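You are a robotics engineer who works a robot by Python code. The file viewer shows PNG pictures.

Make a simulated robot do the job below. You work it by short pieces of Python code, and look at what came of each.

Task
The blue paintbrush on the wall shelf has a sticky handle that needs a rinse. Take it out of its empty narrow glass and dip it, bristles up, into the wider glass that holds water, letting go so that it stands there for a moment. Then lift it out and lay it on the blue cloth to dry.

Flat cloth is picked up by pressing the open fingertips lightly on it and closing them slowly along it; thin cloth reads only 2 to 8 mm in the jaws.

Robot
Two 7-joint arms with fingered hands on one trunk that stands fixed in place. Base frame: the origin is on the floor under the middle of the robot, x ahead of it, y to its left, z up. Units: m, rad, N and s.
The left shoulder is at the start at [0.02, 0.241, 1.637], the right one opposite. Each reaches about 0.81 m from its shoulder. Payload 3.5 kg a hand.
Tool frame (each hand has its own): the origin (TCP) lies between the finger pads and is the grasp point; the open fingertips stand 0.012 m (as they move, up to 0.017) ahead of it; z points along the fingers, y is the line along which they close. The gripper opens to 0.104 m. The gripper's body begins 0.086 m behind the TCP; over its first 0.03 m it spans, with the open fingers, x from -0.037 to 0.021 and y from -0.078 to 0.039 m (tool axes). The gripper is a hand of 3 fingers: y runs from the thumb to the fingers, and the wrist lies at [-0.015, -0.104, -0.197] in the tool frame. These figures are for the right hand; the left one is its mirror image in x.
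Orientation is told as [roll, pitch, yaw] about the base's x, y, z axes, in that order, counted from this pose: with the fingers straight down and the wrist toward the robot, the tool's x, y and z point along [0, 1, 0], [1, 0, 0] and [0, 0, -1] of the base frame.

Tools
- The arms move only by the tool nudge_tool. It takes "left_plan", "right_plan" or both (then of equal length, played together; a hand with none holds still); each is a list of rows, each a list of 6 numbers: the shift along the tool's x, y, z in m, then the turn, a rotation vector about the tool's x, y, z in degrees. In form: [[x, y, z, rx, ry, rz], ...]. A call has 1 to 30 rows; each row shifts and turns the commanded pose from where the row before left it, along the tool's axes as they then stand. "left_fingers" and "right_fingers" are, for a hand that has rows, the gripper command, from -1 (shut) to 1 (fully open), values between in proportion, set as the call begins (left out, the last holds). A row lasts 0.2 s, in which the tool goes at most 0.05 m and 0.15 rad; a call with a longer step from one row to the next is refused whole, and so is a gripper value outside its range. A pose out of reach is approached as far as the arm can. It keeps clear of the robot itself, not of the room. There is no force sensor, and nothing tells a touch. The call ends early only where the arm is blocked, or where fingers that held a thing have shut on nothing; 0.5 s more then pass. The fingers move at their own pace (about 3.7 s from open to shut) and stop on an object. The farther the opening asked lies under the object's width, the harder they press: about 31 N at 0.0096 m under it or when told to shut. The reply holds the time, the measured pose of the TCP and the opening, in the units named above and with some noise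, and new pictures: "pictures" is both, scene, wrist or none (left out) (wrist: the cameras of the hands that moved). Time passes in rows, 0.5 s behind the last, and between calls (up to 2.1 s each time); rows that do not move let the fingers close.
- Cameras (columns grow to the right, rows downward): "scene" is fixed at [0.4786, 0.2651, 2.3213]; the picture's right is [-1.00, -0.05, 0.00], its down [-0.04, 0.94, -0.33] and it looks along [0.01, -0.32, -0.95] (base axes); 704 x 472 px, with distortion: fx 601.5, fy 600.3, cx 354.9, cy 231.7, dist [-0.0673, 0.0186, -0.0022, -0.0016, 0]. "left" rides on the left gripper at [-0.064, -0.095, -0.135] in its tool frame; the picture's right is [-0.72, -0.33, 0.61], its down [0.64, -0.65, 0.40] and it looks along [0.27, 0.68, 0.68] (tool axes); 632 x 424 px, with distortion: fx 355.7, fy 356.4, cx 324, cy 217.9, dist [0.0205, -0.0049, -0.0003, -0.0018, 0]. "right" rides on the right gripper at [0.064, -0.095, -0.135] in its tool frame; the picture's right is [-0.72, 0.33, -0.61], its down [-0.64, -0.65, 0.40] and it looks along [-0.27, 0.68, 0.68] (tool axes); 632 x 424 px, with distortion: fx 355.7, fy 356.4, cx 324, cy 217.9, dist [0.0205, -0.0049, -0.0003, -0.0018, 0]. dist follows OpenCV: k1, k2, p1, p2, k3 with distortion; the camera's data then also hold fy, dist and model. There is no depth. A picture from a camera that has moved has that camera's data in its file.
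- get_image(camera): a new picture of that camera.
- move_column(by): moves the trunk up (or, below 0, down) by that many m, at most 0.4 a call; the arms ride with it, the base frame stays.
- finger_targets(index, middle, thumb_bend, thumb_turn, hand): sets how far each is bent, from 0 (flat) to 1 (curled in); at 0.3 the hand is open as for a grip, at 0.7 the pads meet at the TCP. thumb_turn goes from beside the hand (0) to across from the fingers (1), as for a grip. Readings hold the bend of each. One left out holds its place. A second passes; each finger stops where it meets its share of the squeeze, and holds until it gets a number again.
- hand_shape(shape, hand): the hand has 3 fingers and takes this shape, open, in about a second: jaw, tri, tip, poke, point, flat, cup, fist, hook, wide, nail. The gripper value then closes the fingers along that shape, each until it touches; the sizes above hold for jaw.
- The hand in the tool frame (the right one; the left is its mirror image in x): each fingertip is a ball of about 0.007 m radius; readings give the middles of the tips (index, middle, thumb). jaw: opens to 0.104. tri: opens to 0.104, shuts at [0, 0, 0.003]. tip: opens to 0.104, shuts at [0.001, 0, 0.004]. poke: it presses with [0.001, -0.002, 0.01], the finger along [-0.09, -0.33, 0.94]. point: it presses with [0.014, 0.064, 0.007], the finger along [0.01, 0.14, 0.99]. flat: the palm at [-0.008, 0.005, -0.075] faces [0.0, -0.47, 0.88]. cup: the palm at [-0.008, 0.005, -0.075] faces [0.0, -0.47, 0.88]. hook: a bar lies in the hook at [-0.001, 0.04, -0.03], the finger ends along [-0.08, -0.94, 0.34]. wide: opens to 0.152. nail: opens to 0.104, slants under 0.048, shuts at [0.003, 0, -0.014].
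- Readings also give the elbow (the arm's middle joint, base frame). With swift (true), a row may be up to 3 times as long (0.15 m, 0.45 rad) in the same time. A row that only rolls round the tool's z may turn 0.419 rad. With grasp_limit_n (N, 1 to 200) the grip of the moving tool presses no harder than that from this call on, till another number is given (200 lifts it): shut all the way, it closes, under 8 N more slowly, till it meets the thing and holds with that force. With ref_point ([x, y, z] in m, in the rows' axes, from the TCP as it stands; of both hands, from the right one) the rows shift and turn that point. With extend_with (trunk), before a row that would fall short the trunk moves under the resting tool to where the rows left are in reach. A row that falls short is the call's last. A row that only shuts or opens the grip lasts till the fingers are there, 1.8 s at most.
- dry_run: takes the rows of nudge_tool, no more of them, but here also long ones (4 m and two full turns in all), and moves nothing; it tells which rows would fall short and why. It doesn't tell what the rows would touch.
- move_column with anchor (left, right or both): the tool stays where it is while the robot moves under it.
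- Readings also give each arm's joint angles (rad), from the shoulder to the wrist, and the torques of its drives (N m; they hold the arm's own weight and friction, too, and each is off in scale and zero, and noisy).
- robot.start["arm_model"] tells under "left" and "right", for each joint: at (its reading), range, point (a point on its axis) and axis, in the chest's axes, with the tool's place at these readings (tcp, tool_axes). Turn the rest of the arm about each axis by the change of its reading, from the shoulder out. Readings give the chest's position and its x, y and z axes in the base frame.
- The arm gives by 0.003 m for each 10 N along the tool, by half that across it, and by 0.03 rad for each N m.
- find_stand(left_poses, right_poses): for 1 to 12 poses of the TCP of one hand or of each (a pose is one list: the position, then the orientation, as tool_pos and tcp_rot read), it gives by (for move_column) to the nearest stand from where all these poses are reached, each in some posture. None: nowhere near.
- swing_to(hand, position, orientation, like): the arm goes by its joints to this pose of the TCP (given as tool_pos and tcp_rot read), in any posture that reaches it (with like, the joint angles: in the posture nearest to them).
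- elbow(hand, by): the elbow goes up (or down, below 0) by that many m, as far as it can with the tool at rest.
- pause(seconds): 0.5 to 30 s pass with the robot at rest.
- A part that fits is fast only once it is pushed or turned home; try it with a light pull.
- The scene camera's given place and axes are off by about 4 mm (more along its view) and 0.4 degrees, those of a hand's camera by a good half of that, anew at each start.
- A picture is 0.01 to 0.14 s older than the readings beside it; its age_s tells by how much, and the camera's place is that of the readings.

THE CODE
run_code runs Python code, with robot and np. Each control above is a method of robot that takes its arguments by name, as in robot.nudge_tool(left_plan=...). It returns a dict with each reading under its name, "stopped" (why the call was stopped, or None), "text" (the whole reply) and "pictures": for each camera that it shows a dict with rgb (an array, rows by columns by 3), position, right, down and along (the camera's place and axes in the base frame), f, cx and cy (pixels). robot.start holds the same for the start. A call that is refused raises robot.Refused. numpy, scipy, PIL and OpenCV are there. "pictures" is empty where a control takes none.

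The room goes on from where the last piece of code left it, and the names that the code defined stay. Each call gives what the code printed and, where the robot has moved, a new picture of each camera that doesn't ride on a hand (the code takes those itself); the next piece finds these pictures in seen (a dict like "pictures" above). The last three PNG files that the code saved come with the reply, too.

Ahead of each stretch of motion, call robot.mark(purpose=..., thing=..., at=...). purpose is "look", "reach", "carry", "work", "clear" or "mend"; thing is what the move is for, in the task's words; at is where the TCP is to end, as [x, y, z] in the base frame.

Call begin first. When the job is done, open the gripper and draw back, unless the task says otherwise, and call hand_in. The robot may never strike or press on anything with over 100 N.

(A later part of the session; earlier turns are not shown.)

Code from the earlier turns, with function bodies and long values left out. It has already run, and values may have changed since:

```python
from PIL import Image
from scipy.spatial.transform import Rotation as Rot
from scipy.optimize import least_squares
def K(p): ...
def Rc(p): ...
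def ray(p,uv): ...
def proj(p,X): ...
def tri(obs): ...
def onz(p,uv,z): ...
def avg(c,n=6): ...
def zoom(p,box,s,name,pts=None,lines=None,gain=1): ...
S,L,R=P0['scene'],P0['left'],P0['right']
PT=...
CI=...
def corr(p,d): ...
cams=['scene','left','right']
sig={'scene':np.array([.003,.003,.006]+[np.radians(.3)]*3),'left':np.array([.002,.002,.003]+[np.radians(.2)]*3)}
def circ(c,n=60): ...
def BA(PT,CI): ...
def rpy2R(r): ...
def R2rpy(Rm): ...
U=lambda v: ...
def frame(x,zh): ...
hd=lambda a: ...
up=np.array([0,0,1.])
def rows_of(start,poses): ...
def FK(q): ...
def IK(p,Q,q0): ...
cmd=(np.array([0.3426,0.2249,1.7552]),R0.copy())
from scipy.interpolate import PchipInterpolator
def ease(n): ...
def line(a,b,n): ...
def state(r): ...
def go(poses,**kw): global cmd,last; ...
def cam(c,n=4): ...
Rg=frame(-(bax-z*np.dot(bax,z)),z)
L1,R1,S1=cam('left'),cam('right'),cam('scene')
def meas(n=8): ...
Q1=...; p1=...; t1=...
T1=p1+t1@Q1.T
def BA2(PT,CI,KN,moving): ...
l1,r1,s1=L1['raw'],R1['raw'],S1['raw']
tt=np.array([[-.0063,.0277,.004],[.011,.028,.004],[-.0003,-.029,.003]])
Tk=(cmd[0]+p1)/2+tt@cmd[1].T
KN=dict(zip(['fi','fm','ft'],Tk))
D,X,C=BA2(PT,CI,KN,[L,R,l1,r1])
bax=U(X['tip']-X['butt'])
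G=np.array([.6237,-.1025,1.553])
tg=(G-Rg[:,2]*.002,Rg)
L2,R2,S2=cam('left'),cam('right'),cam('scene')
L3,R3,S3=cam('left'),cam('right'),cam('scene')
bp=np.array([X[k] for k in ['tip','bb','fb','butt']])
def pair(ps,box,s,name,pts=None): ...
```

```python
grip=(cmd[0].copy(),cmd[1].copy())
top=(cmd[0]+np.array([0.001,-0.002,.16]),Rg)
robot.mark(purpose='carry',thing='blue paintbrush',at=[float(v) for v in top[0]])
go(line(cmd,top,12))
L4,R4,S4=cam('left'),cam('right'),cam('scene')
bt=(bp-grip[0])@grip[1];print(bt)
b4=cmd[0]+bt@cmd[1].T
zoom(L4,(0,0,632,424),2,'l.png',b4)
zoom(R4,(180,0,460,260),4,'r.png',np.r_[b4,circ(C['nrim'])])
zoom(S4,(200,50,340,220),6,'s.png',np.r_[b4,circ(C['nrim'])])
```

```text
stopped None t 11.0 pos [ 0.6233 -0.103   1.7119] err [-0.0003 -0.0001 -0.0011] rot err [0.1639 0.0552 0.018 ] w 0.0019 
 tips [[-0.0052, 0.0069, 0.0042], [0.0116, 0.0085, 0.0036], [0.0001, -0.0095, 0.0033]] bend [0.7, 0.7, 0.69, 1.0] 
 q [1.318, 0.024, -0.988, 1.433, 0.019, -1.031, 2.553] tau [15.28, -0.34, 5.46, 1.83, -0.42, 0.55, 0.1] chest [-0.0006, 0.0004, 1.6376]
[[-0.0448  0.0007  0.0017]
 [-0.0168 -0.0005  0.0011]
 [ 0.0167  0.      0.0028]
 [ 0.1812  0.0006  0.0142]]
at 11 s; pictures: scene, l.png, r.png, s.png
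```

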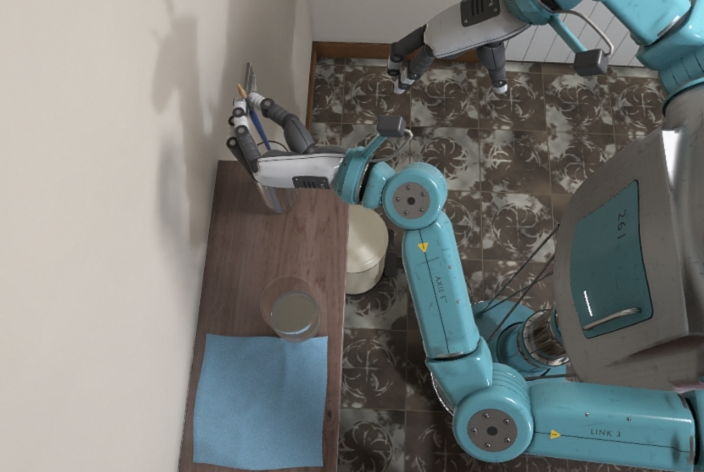

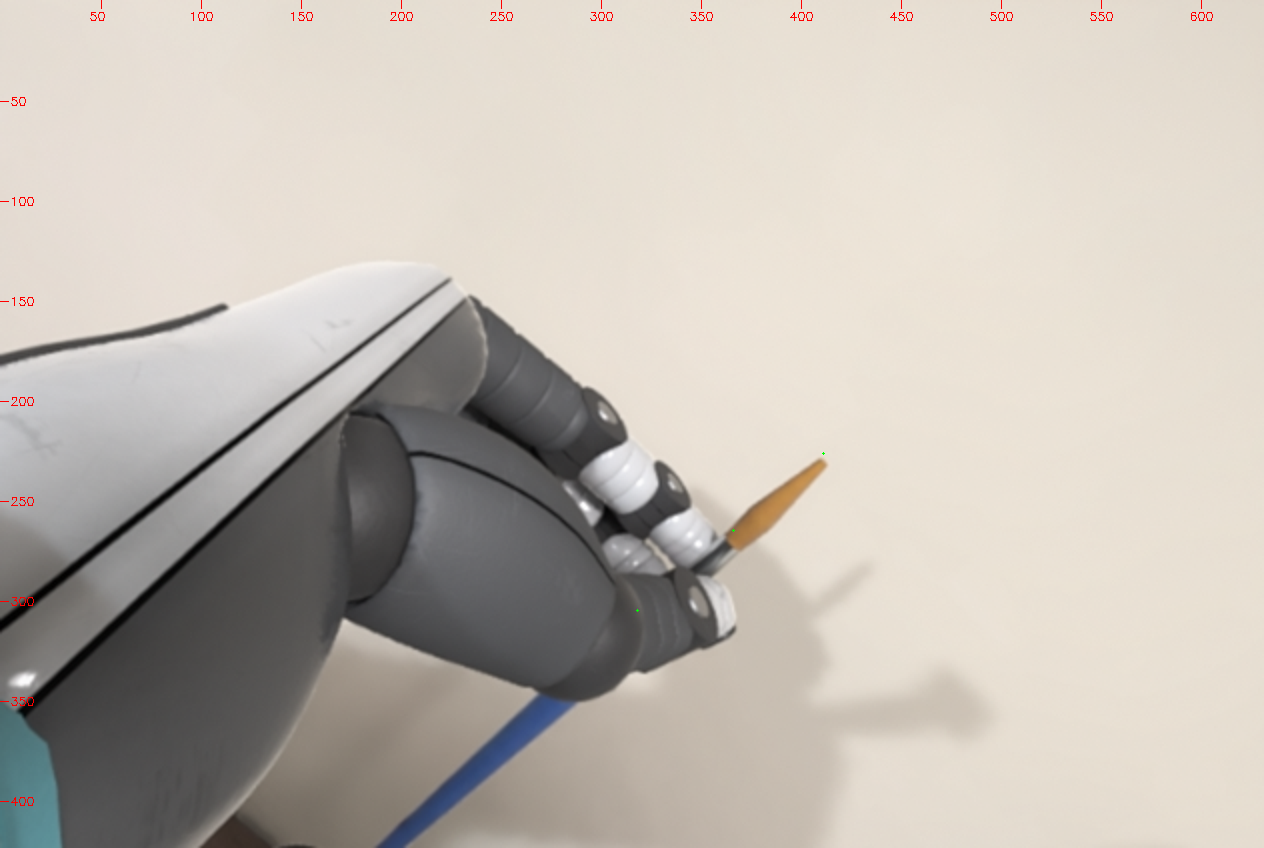

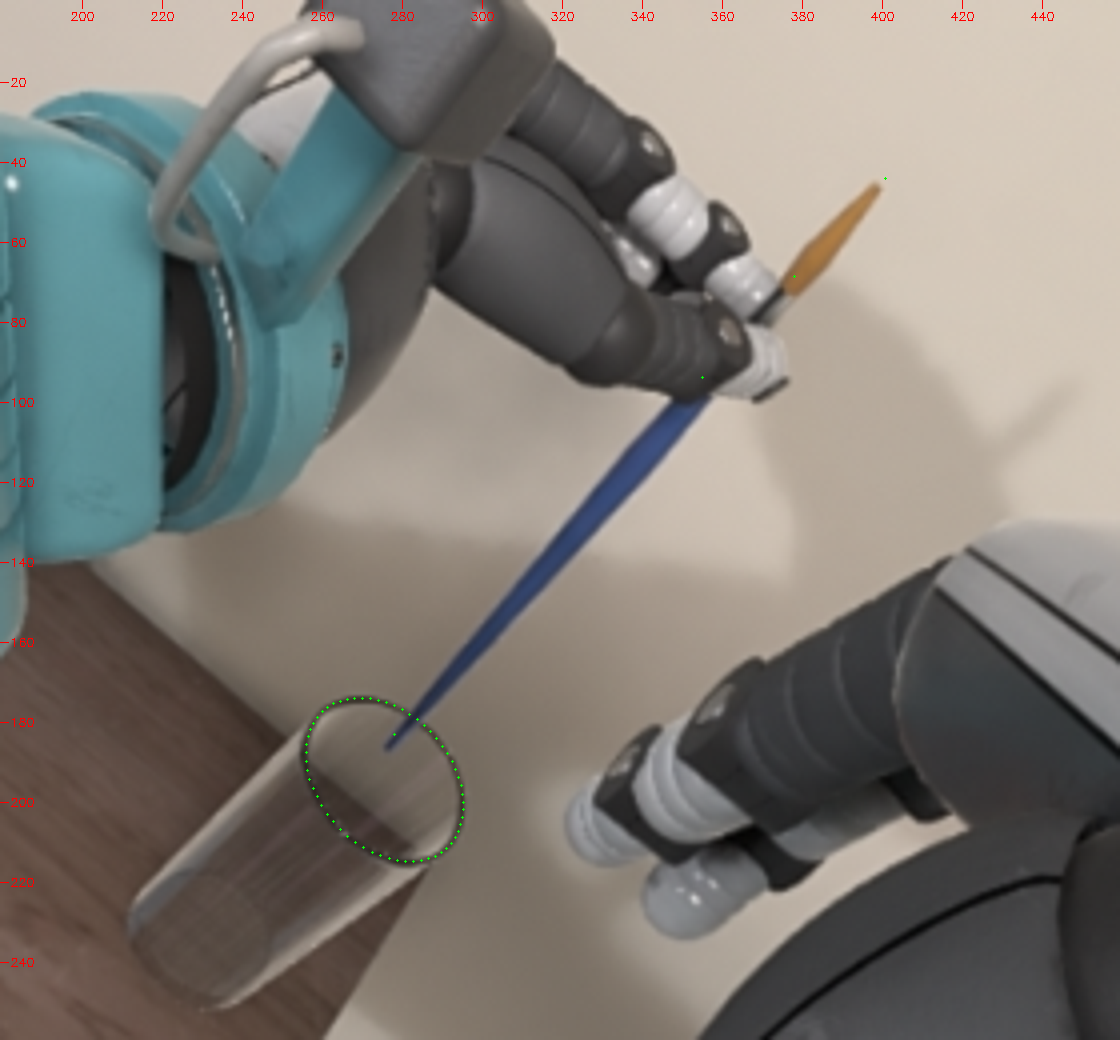

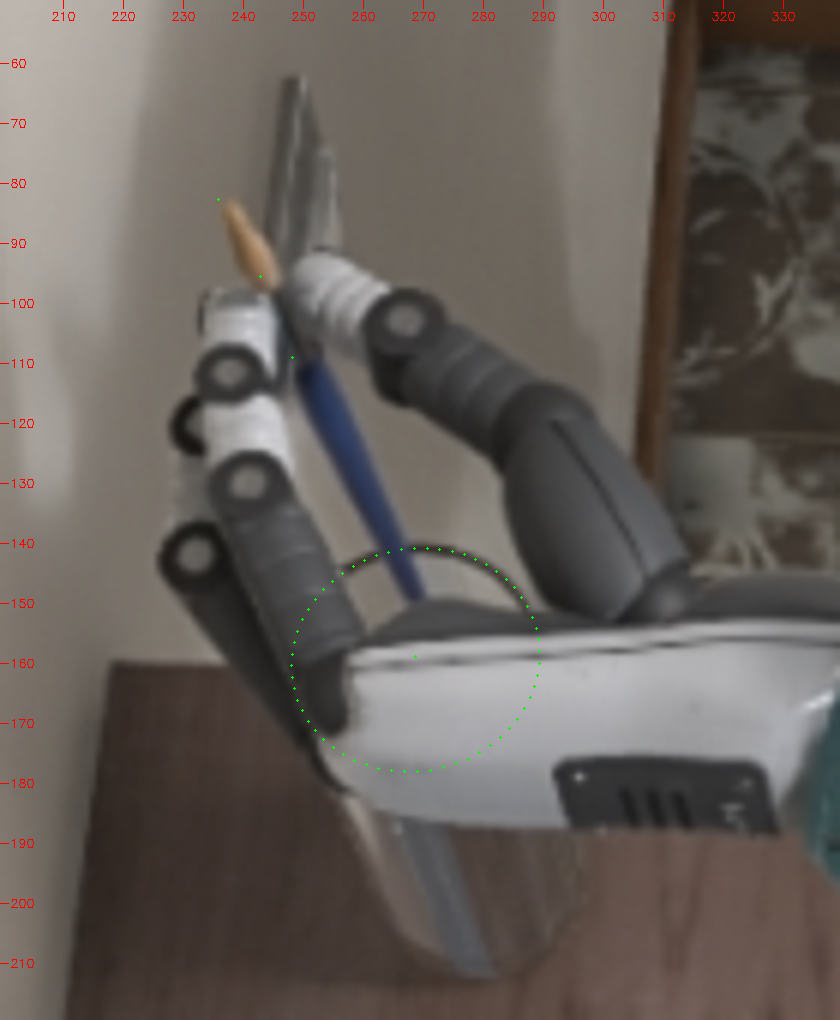

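```python
def plane(p,a,b):
    o,d1=ray(p,a);_,d2=ray(p,b);return o,U(np.cross(d1,d2))
def hit(p,uv,pl):
    o,d=ray(p,uv);return o+d*np.dot(pl[0]-o,pl[1])/np.dot(d,pl[1])
plS=plane(S4,(237.5,83.3),(268.7,149.5))
bu=hit(R4,(276,186.3),plS);ti=tri([(R4,(398.7,45.7)),(S4,(237.5,83.3)),(L4,(411,230.5))])
print(bu,(bu-cmd[0])@cmd[1],ti,(ti[0]-cmd[0])@cmd[1])
butt_t=np.array([.183,-.002,.0145]);tip_t=np.array([-.044,-.0005,.001])
print('used',butt_t)
assert np.linalg.norm((bu-cmd[0])@cmd[1]-butt_t)<.006
def hand_for(butt,axis,head):
    # axis: butt->tip in the base frame
    Bt=frame(butt_t-tip_t,[0,0,1]);Q=frame(-axis,hd(head))@Bt.T
    return butt-Q@butt_t,Q
W=C['wrim'][:3].copy();h=hd(-45)
axl=lambda d:up*np.cos(np.radians(d))+h*np.sin(np.radians(d))
def spline(keys,ts,n,ref):
    P=np.array([p+Q@ref for p,Q in keys]);Q0=keys[0][1]
    V=np.array([Rot.from_matrix(Q0.T@Q).as_rotvec() for p,Q in keys])
    fp,fv=PchipInterpolator(ts,P),PchipInterpolator(ts,V);out=[]
    for s in ease(n):
        Q=Q0@Rot.from_rotvec(fv(s)).as_matrix();out.append((fp(s)-Q@ref,Q))
    return out
Wz=lambda z:np.array([W[0],W[1],z])
keys=[cmd,hand_for(np.array([.597,.02,1.53]),axl(1),-48),hand_for(Wz(1.50)+[0,-.004,0],axl(7),-45),hand_for(Wz(1.385)-h*.012,axl(20),-45)]
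pl=spline(keys,[0,.38,.63,1],26,butt_t)
for p,Q in pl[8:]:
    b=p+Q@butt_t;a=U(Q@(tip_t-butt_t));c=b+a*max(0,(W[2]-b[2])/a[2]);print(b,round(np.linalg.norm((c-W)[:2]),4))
d=robot.dry_run(left_plan=rows_of(cmd,pl))['text'];print(d)
assert 'every row' in d
robot.mark(purpose='carry',thing='blue paintbrush into the wider glass of water',at=[float(v) for v in hand_for(Wz(1.371)-h*.012,axl(21.8),-45)[0]])
go(pl)
L5,R5,S5=cam('left'),cam('right'),cam('scene')
b5=cmd[0]+np.linspace(butt_t,tip_t,12)@cmd[1].T
pts=np.r_[b5,circ(C['wrim'])]
zoom(L5,(0,0,632,424),2,'l.png',pts)
zoom(R5,(20,0,260,200),5,'r.png',pts)
zoom(S5,(210,210,360,360),6,'s.png',pts)
```

```text
[ 0.6171 -0.1207  1.5316] [ 0.182  -0.0049  0.0109] (array([ 0.6254, -0.1026,  1.7562]), [array([0.7, 0.3]), array([ 0.3, -0.1]), array([-1.6, -1.1])]) [-0.0433 -0.0008  0.0008]
used [ 0.183  -0.002   0.0145]
[ 0.6039 -0.0152  1.5302] 0.1007
[0.6005 0.0028 1.5301] 0.0824
[0.597  0.0201 1.53  ] 0.0647
[0.5933 0.0378 1.5274] 0.0467
[0.5895 0.0553 1.5209] 0.0288
[0.586  0.0698 1.5118] 0.0138
[0.5834 0.0785 1.5017] 0.0048
[0.5814 0.0821 1.491 ] 0.002
[0.5797 0.085  1.4781] 0.0025
[0.5782 0.0873 1.4639] 0.0018
[0.577 0.089 1.449] 0.0005
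[0.576  0.0902 1.4343] 0.0039
[0.5754 0.091  1.4206] 0.0083
[0.5749 0.0915 1.4085] 0.013
[0.5747 0.0917 1.3985] 0.0175
[0.5746 0.0918 1.3911] 0.0213
[0.5745 0.0918 1.3865] 0.0237
[0.5745 0.0918 1.385 ] 0.0246
every row is in reach
left fingertips at the last pose, as now bent (base frame): [[0.626, 0.051, 1.562], [0.622, 0.056, 1.547], [0.612, 0.041, 1.557]]
stopped None t 16.6 pos [0.6174 0.0511 1.5588] err [0.0003 0.0007 0.0001] rot err [-0.0105 -0.096  -0.0085] w 0.0022 
 tips [[-0.0052, 0.0069, 0.0042], [0.0116, 0.0085, 0.0036], [0.0001, -0.0095, 0.0033]] bend [0.7, 0.7, 0.68, 1.0] 
 q [1.143, 0.426, -1.066, 1.768, 0.154, -1.26, 2.358] tau [13.63, 1.01, 6.23, 2.09, -0.61, 0.41, 0.14] chest [-0.0006, 0.0002, 1.6378]
at 17 s; pictures: scene, l.png, r.png, s.png
```

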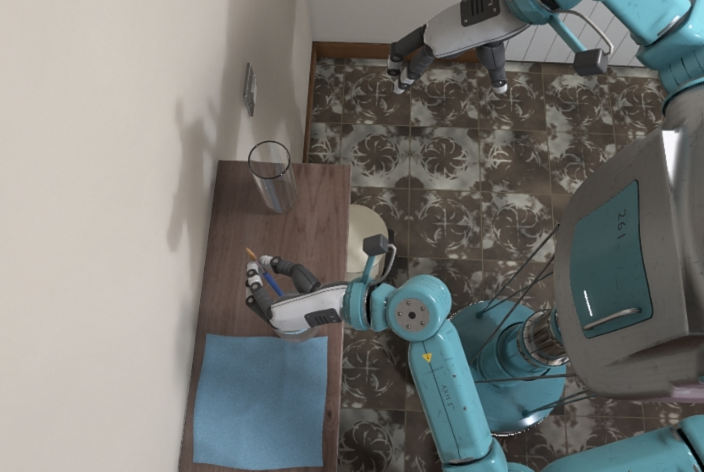

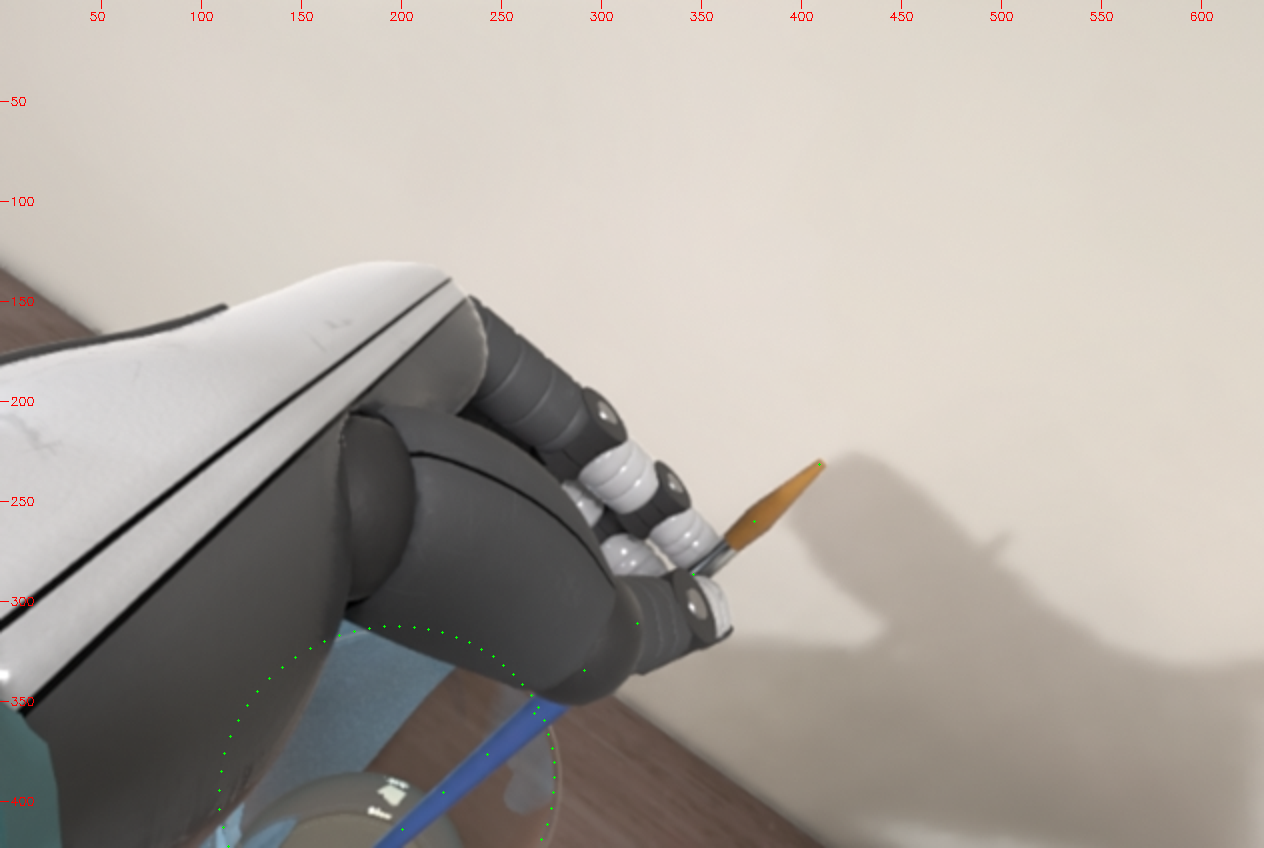

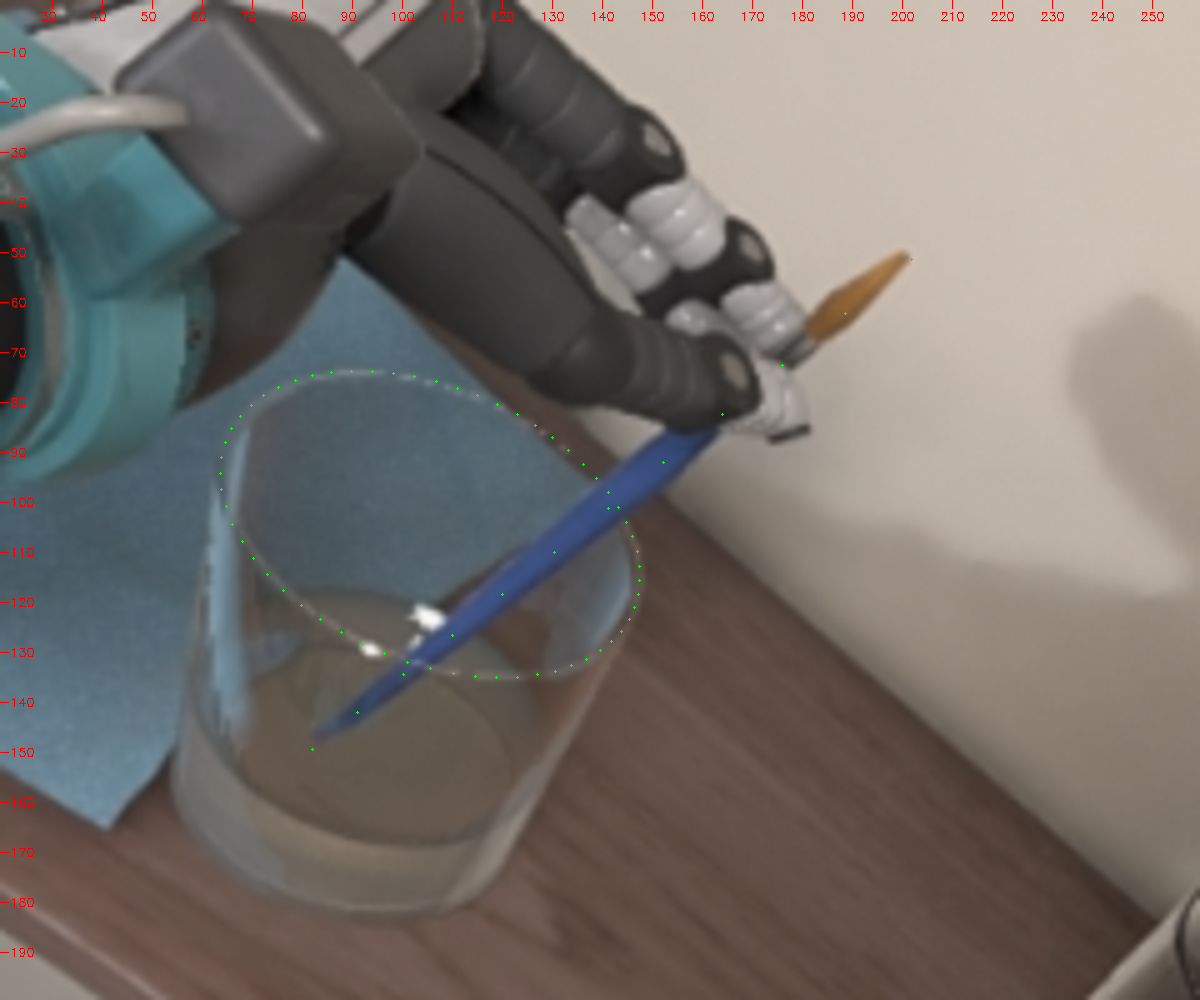

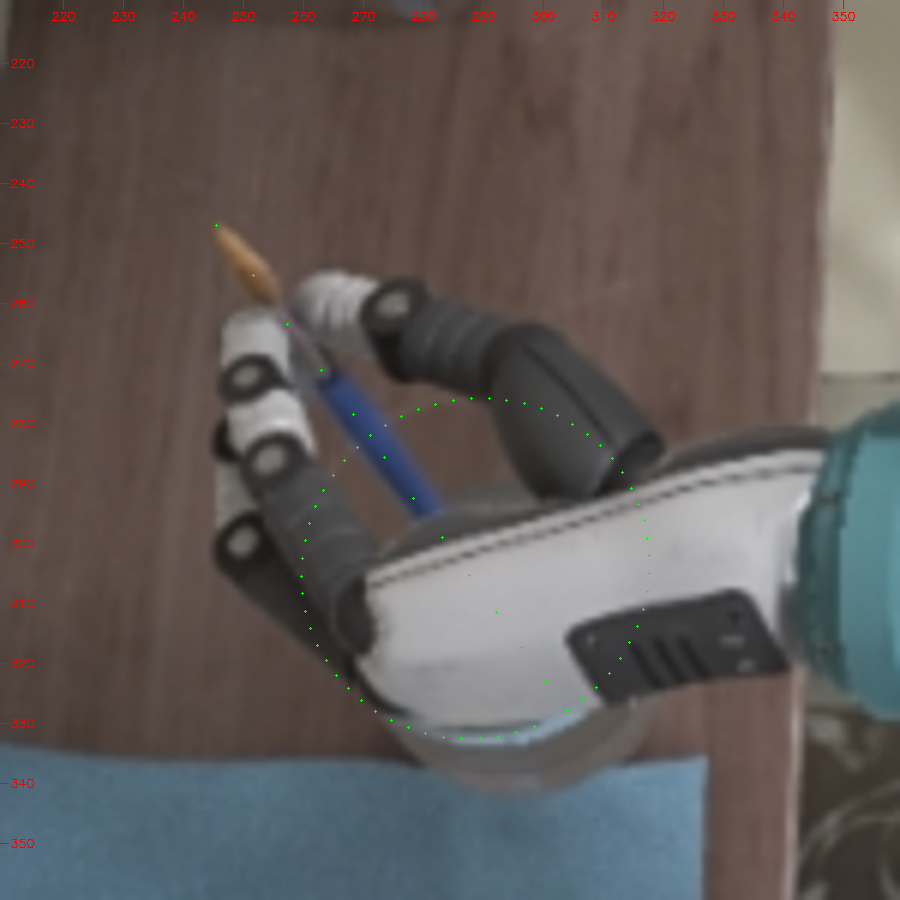

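```python
butt_t=np.array([.182,-.0042,.012])
tg=hand_for(Wz(1.370)-h*.012,axl(22),-45);print(tg[0]-cmd[0])
go(line(cmd,tg,6))
L6,R6,S6=cam('left'),cam('right'),cam('scene')
b6=cmd[0]+np.linspace(butt_t,tip_t,12)@cmd[1].T
pts=np.r_[b6,circ(C['wrim'])]
pair([L5,L6],(170,210,430,424),3,'l.png')
pair([R5,R6],(40,30,220,200),4,'r.png',pts)
zoom(S6,(210,210,360,360),6,'s.png',pts)
```

```text
[ 0.0046 -0.004  -0.0184]
stopped None t 18.1 pos [0.6209 0.0454 1.5404] err [-0.0007 -0.001   0.0001] rot err [-0.2596 -0.045  -0.048 ] w 0.0026 
 tips [[-0.0062, 0.0061, 0.0039], [0.0128, 0.0085, 0.0037], [0.0001, -0.0095, 0.0033]] bend [0.7, 0.69, 0.68, 1.0] 
 q [1.122, 0.403, -1.086, 1.733, 0.124, -1.246, 2.351] tau [14.33, 0.74, 6.01, 2.08, -0.59, 0.31, 0.08] chest [-0.0007, 0.0004, 1.6378]
at 18 s; pictures: scene, l.png, r.png, s.png
```

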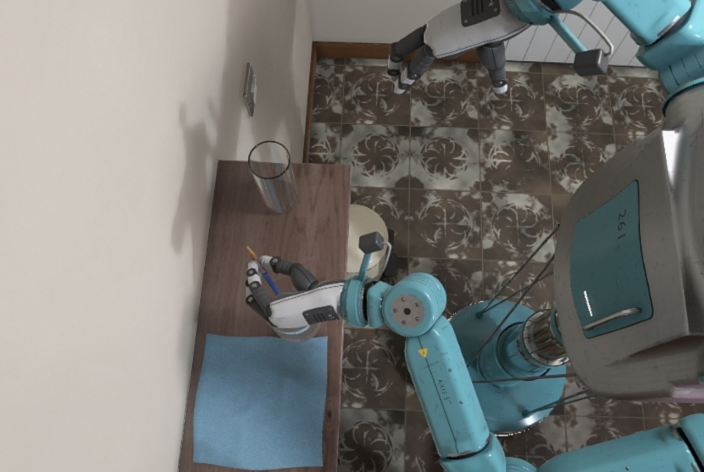

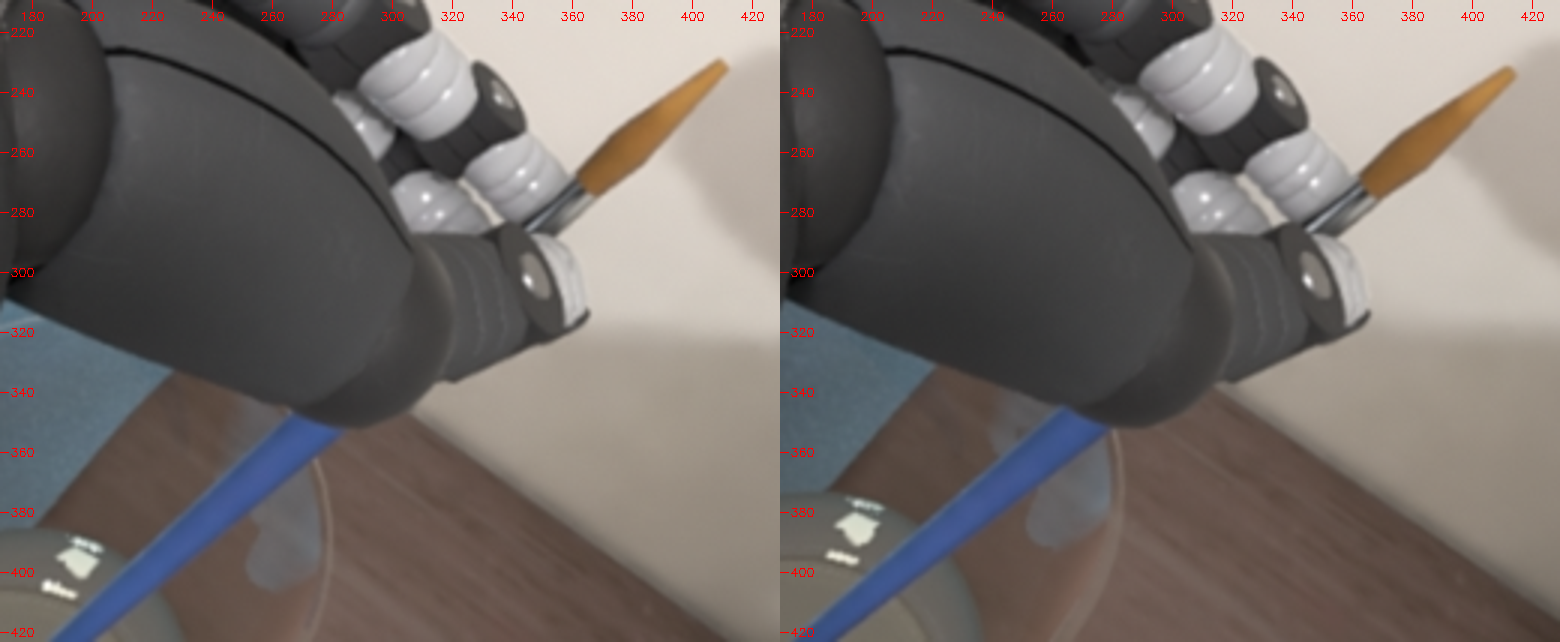

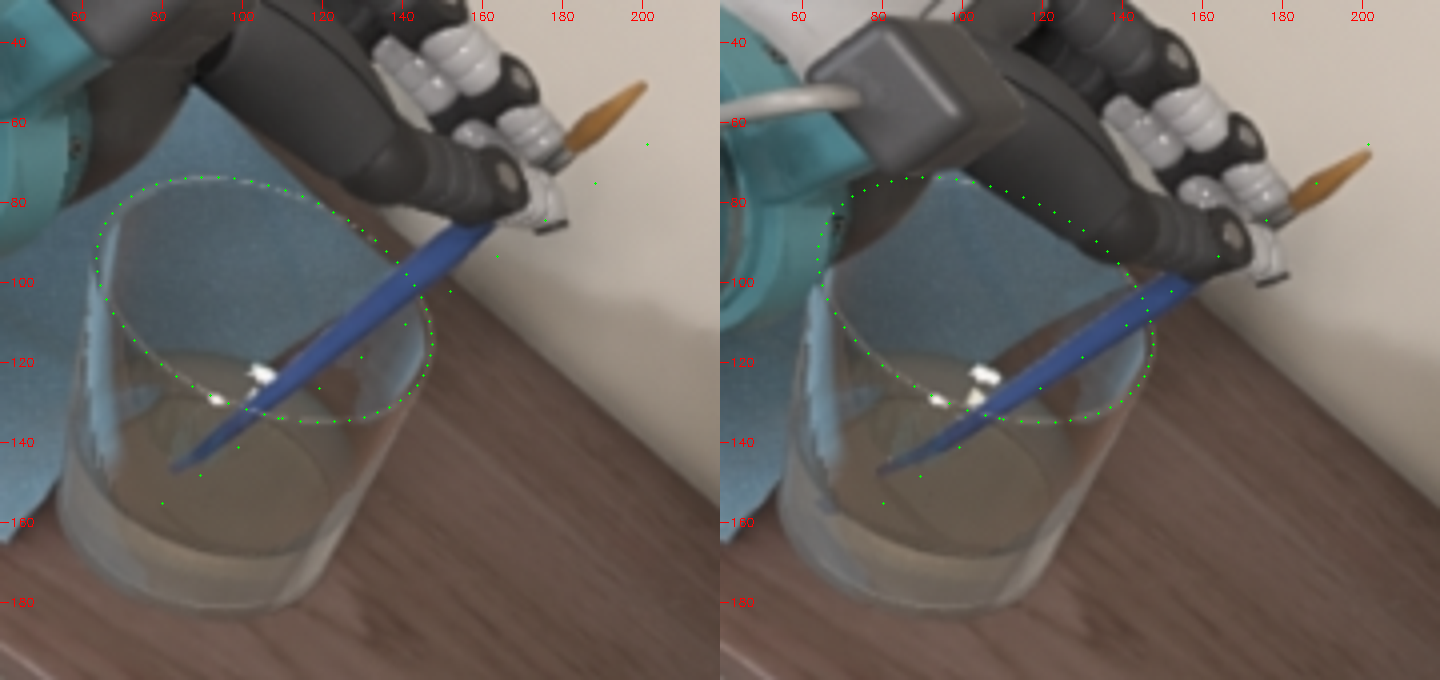

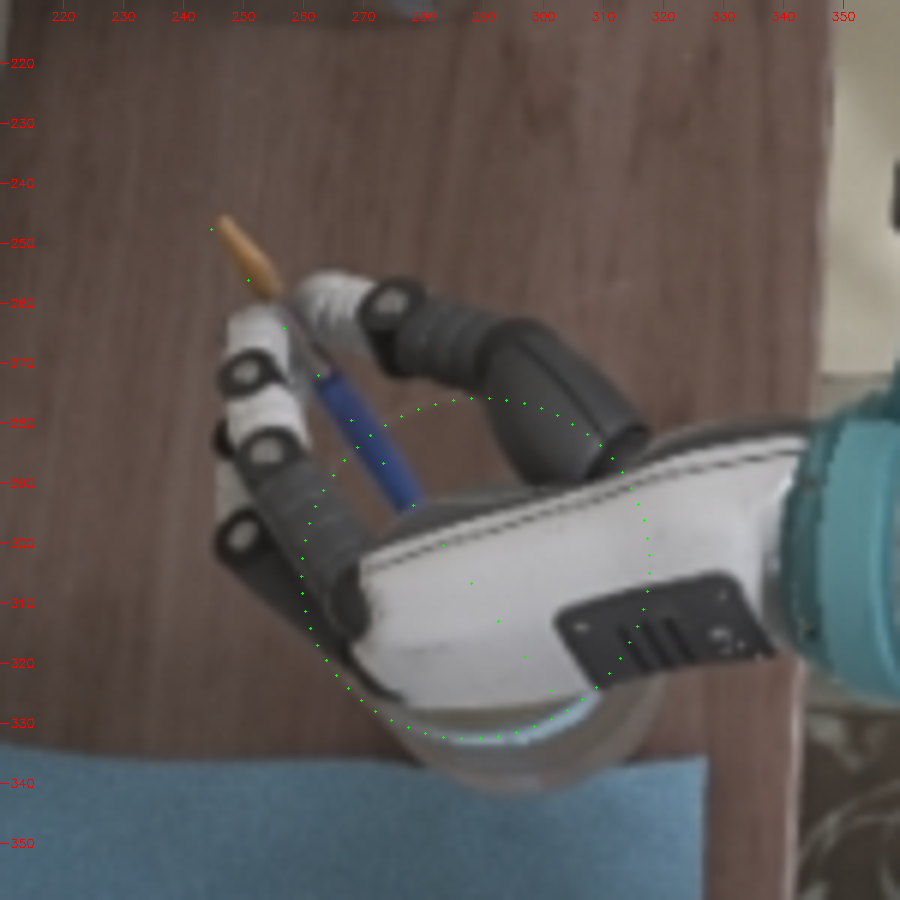

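```python
rel=(cmd[0].copy(),cmd[1].copy())
tg=(cmd[0]-cmd[1][:,2]*.028,cmd[1])
robot.mark(purpose='clear',thing='blue paintbrush standing in the wider glass',at=[float(v) for v in tg[0]])
go([cmd]*4+line(cmd,tg,6),left_fingers=0.0)
R7a=cam('right')
r=robot.pause(seconds=2.5);print(r['t'],r['left_gripper_width'])
L7,R7,S7=cam('left'),cam('right'),cam('scene')
pts=circ(C['wrim'])
zoom(L7,(150,200,490,424),4,'l.png')
pair([R7a,R7],(40,30,230,200),4,'r.png',pts)
zoom(S7,(220,220,340,350),8,'s.png',pts)
```

```text
stopped None t 22.0 pos [0.6038 0.0646 1.5528] err [0.0001 0.0002 0.0008] rot err [-0.2596 -0.045  -0.048 ] w 0.0499 
 tips [[-0.0053, 0.0326, 0.0044], [0.0108, 0.0329, 0.0042], [-0.0005, -0.0339, 0.0027]] bend [0.5, 0.5, 0.51, 1.0] 
 q [1.114, 0.473, -1.052, 1.843, 0.159, -1.295, 2.335] tau [13.39, 1.21, 6.32, 2.11, -0.53, 0.39, 0.08] chest [-0.0006, 0.0003, 1.6378]
24.5 0.0499
at 25 s; pictures: scene, l.png, r.png, s.png
```

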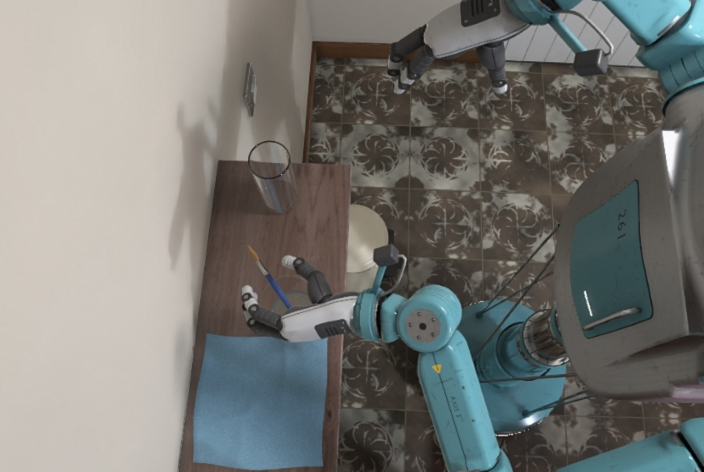

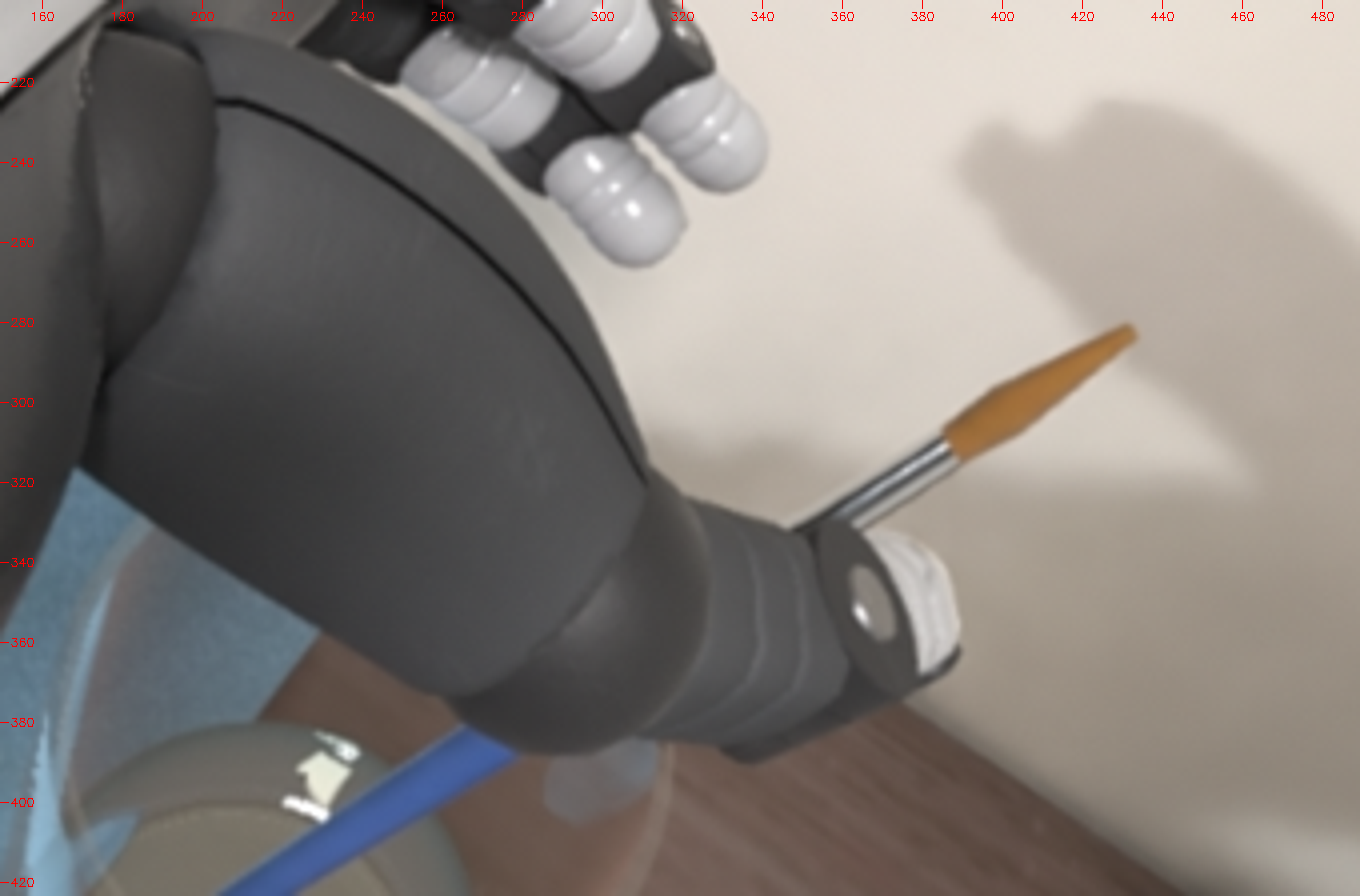

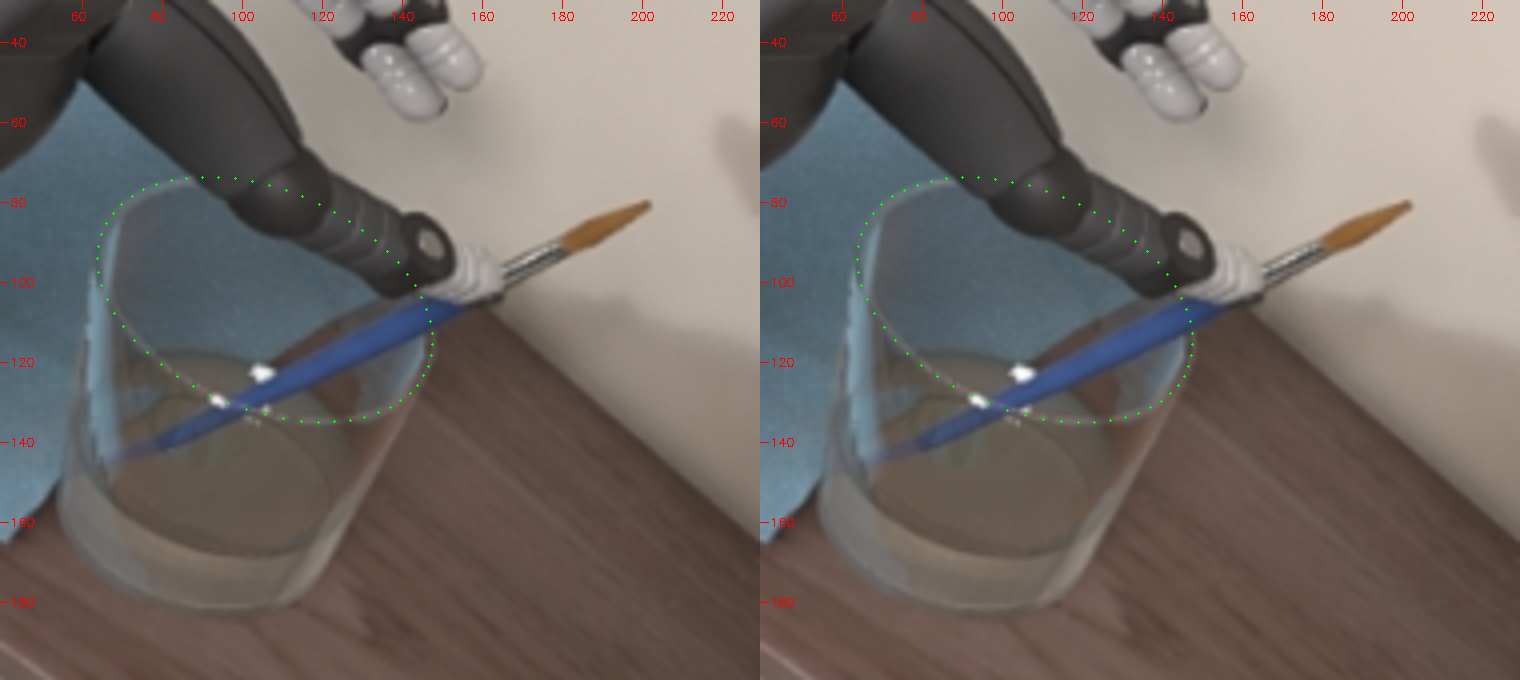

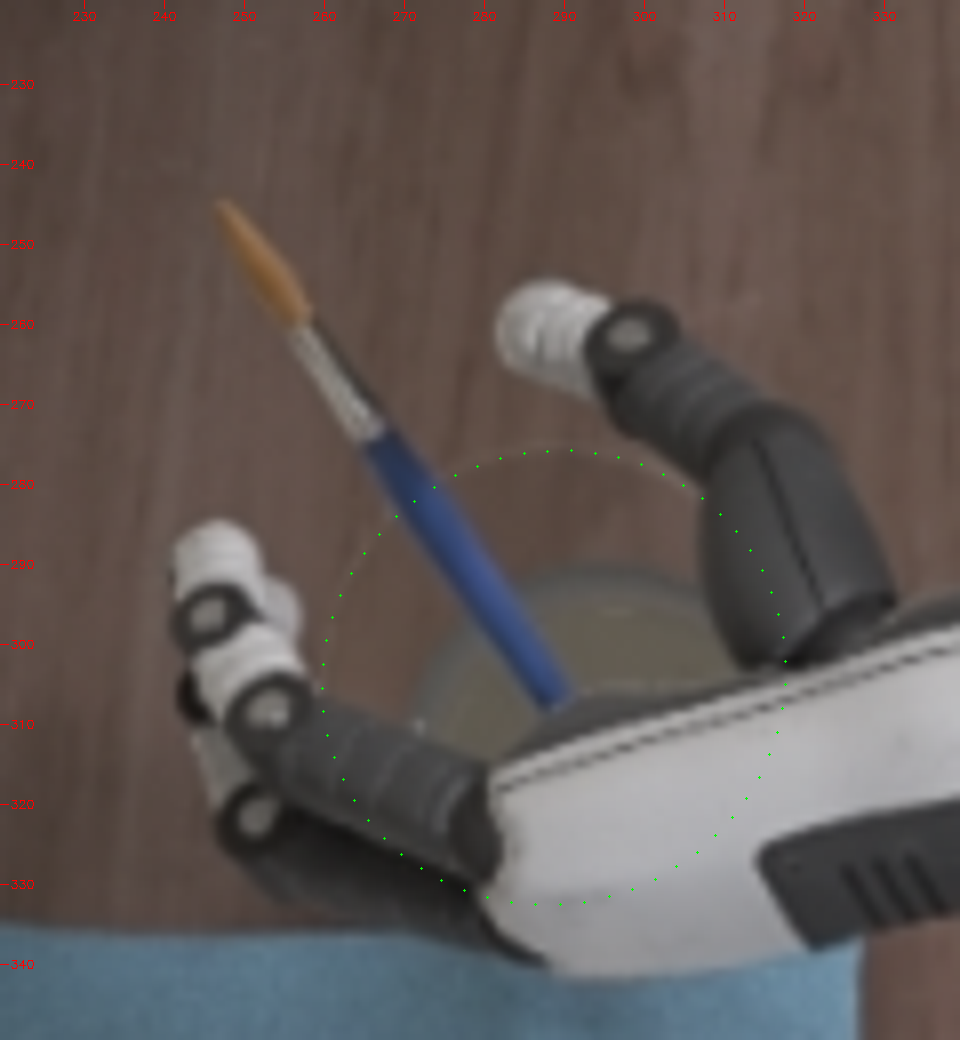

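```python
ti=tri([(L7,(432.3,282)),(R7,(201.8,80.7)),(S7,(247,244.6))]);bb=tri([(L7,(387.8,311)),(R7,(180.5,91.3)),(S7,(257.3,259.7))])
print(ti,bb,np.linalg.norm(ti[0]-bb[0]))
pls=[plane(L7,(432.3,282),(214,422.5)),plane(R7,(201.8,80.7),(81,139)),plane(S7,(247,244.6),(289,306.5))]
def fitline(pls,near):
    N=np.array([n for o,n in pls]);a=np.linalg.svd(N)[2][-1]
    A=np.r_[N,[a]];b=np.r_[[np.dot(o,n) for o,n in pls],np.dot(a,near)]
    p=np.linalg.lstsq(A,b,rcond=None)[0];print('res',A@p-b,N@a);return p,a
p,a=fitline(pls,bb[0]);a*=np.sign(a[2])
print(p,a,'lean',np.degrees(np.arccos(a[2])),'head',np.degrees(np.arctan2(a[1],a[0])))
bu=p-a*.198;print('butt',bu,np.linalg.norm((bu-W)[:2]));c=p+a*(W[2]-p[2])/a[2];print('rim',c,np.linalg.norm((c-W)[:2]),np.linalg.norm(c-bu))
print('fb',hit(S7,(266.3,274),pls[1]),np.dot(hit(S7,(266.3,274),pls[1])-p,a))
bb7,a7=p,a
zoom(L7,(150,200,490,424),4,'l.png',np.r_[[p+a*s for s in np.arange(-.2,.031,.01)]])
zoom(S7,(220,220,340,350),8,'s.png',np.r_[[p+a*s for s in np.arange(-.2,.031,.01)]])
zoom(corr(S,D['scene']),(170,300,360,472),6,'c.png')
```

```text
(array([0.6347, 0.0232, 1.5638]), [array([ 0.3, -0.1]), array([0.7, 0.2]), array([0.3, 0.6])]) (array([0.6239, 0.0351, 1.5387]), [array([-1.3,  0.2]), array([ 0.4, -0.2]), array([ 0.1, -0.3])]) 0.029714708385579134
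res [ 0.0002 -0.0002 -0.0001  0.    ] [-0.0025  0.0018  0.001 ]
[0.6243 0.0351 1.5386] [ 0.3341 -0.389   0.8585] lean 30.8518069834196 head -49.33893459429672
butt [0.5582 0.1121 1.3686] 0.03803449456164642
rim [0.6037 0.0592 1.4854] 0.03175752737432072 0.13609457111182477
fb [0.6145 0.0478 1.511 ] -0.031894039428199426
at 25 s; pictures: l.png, s.png, c.png
```

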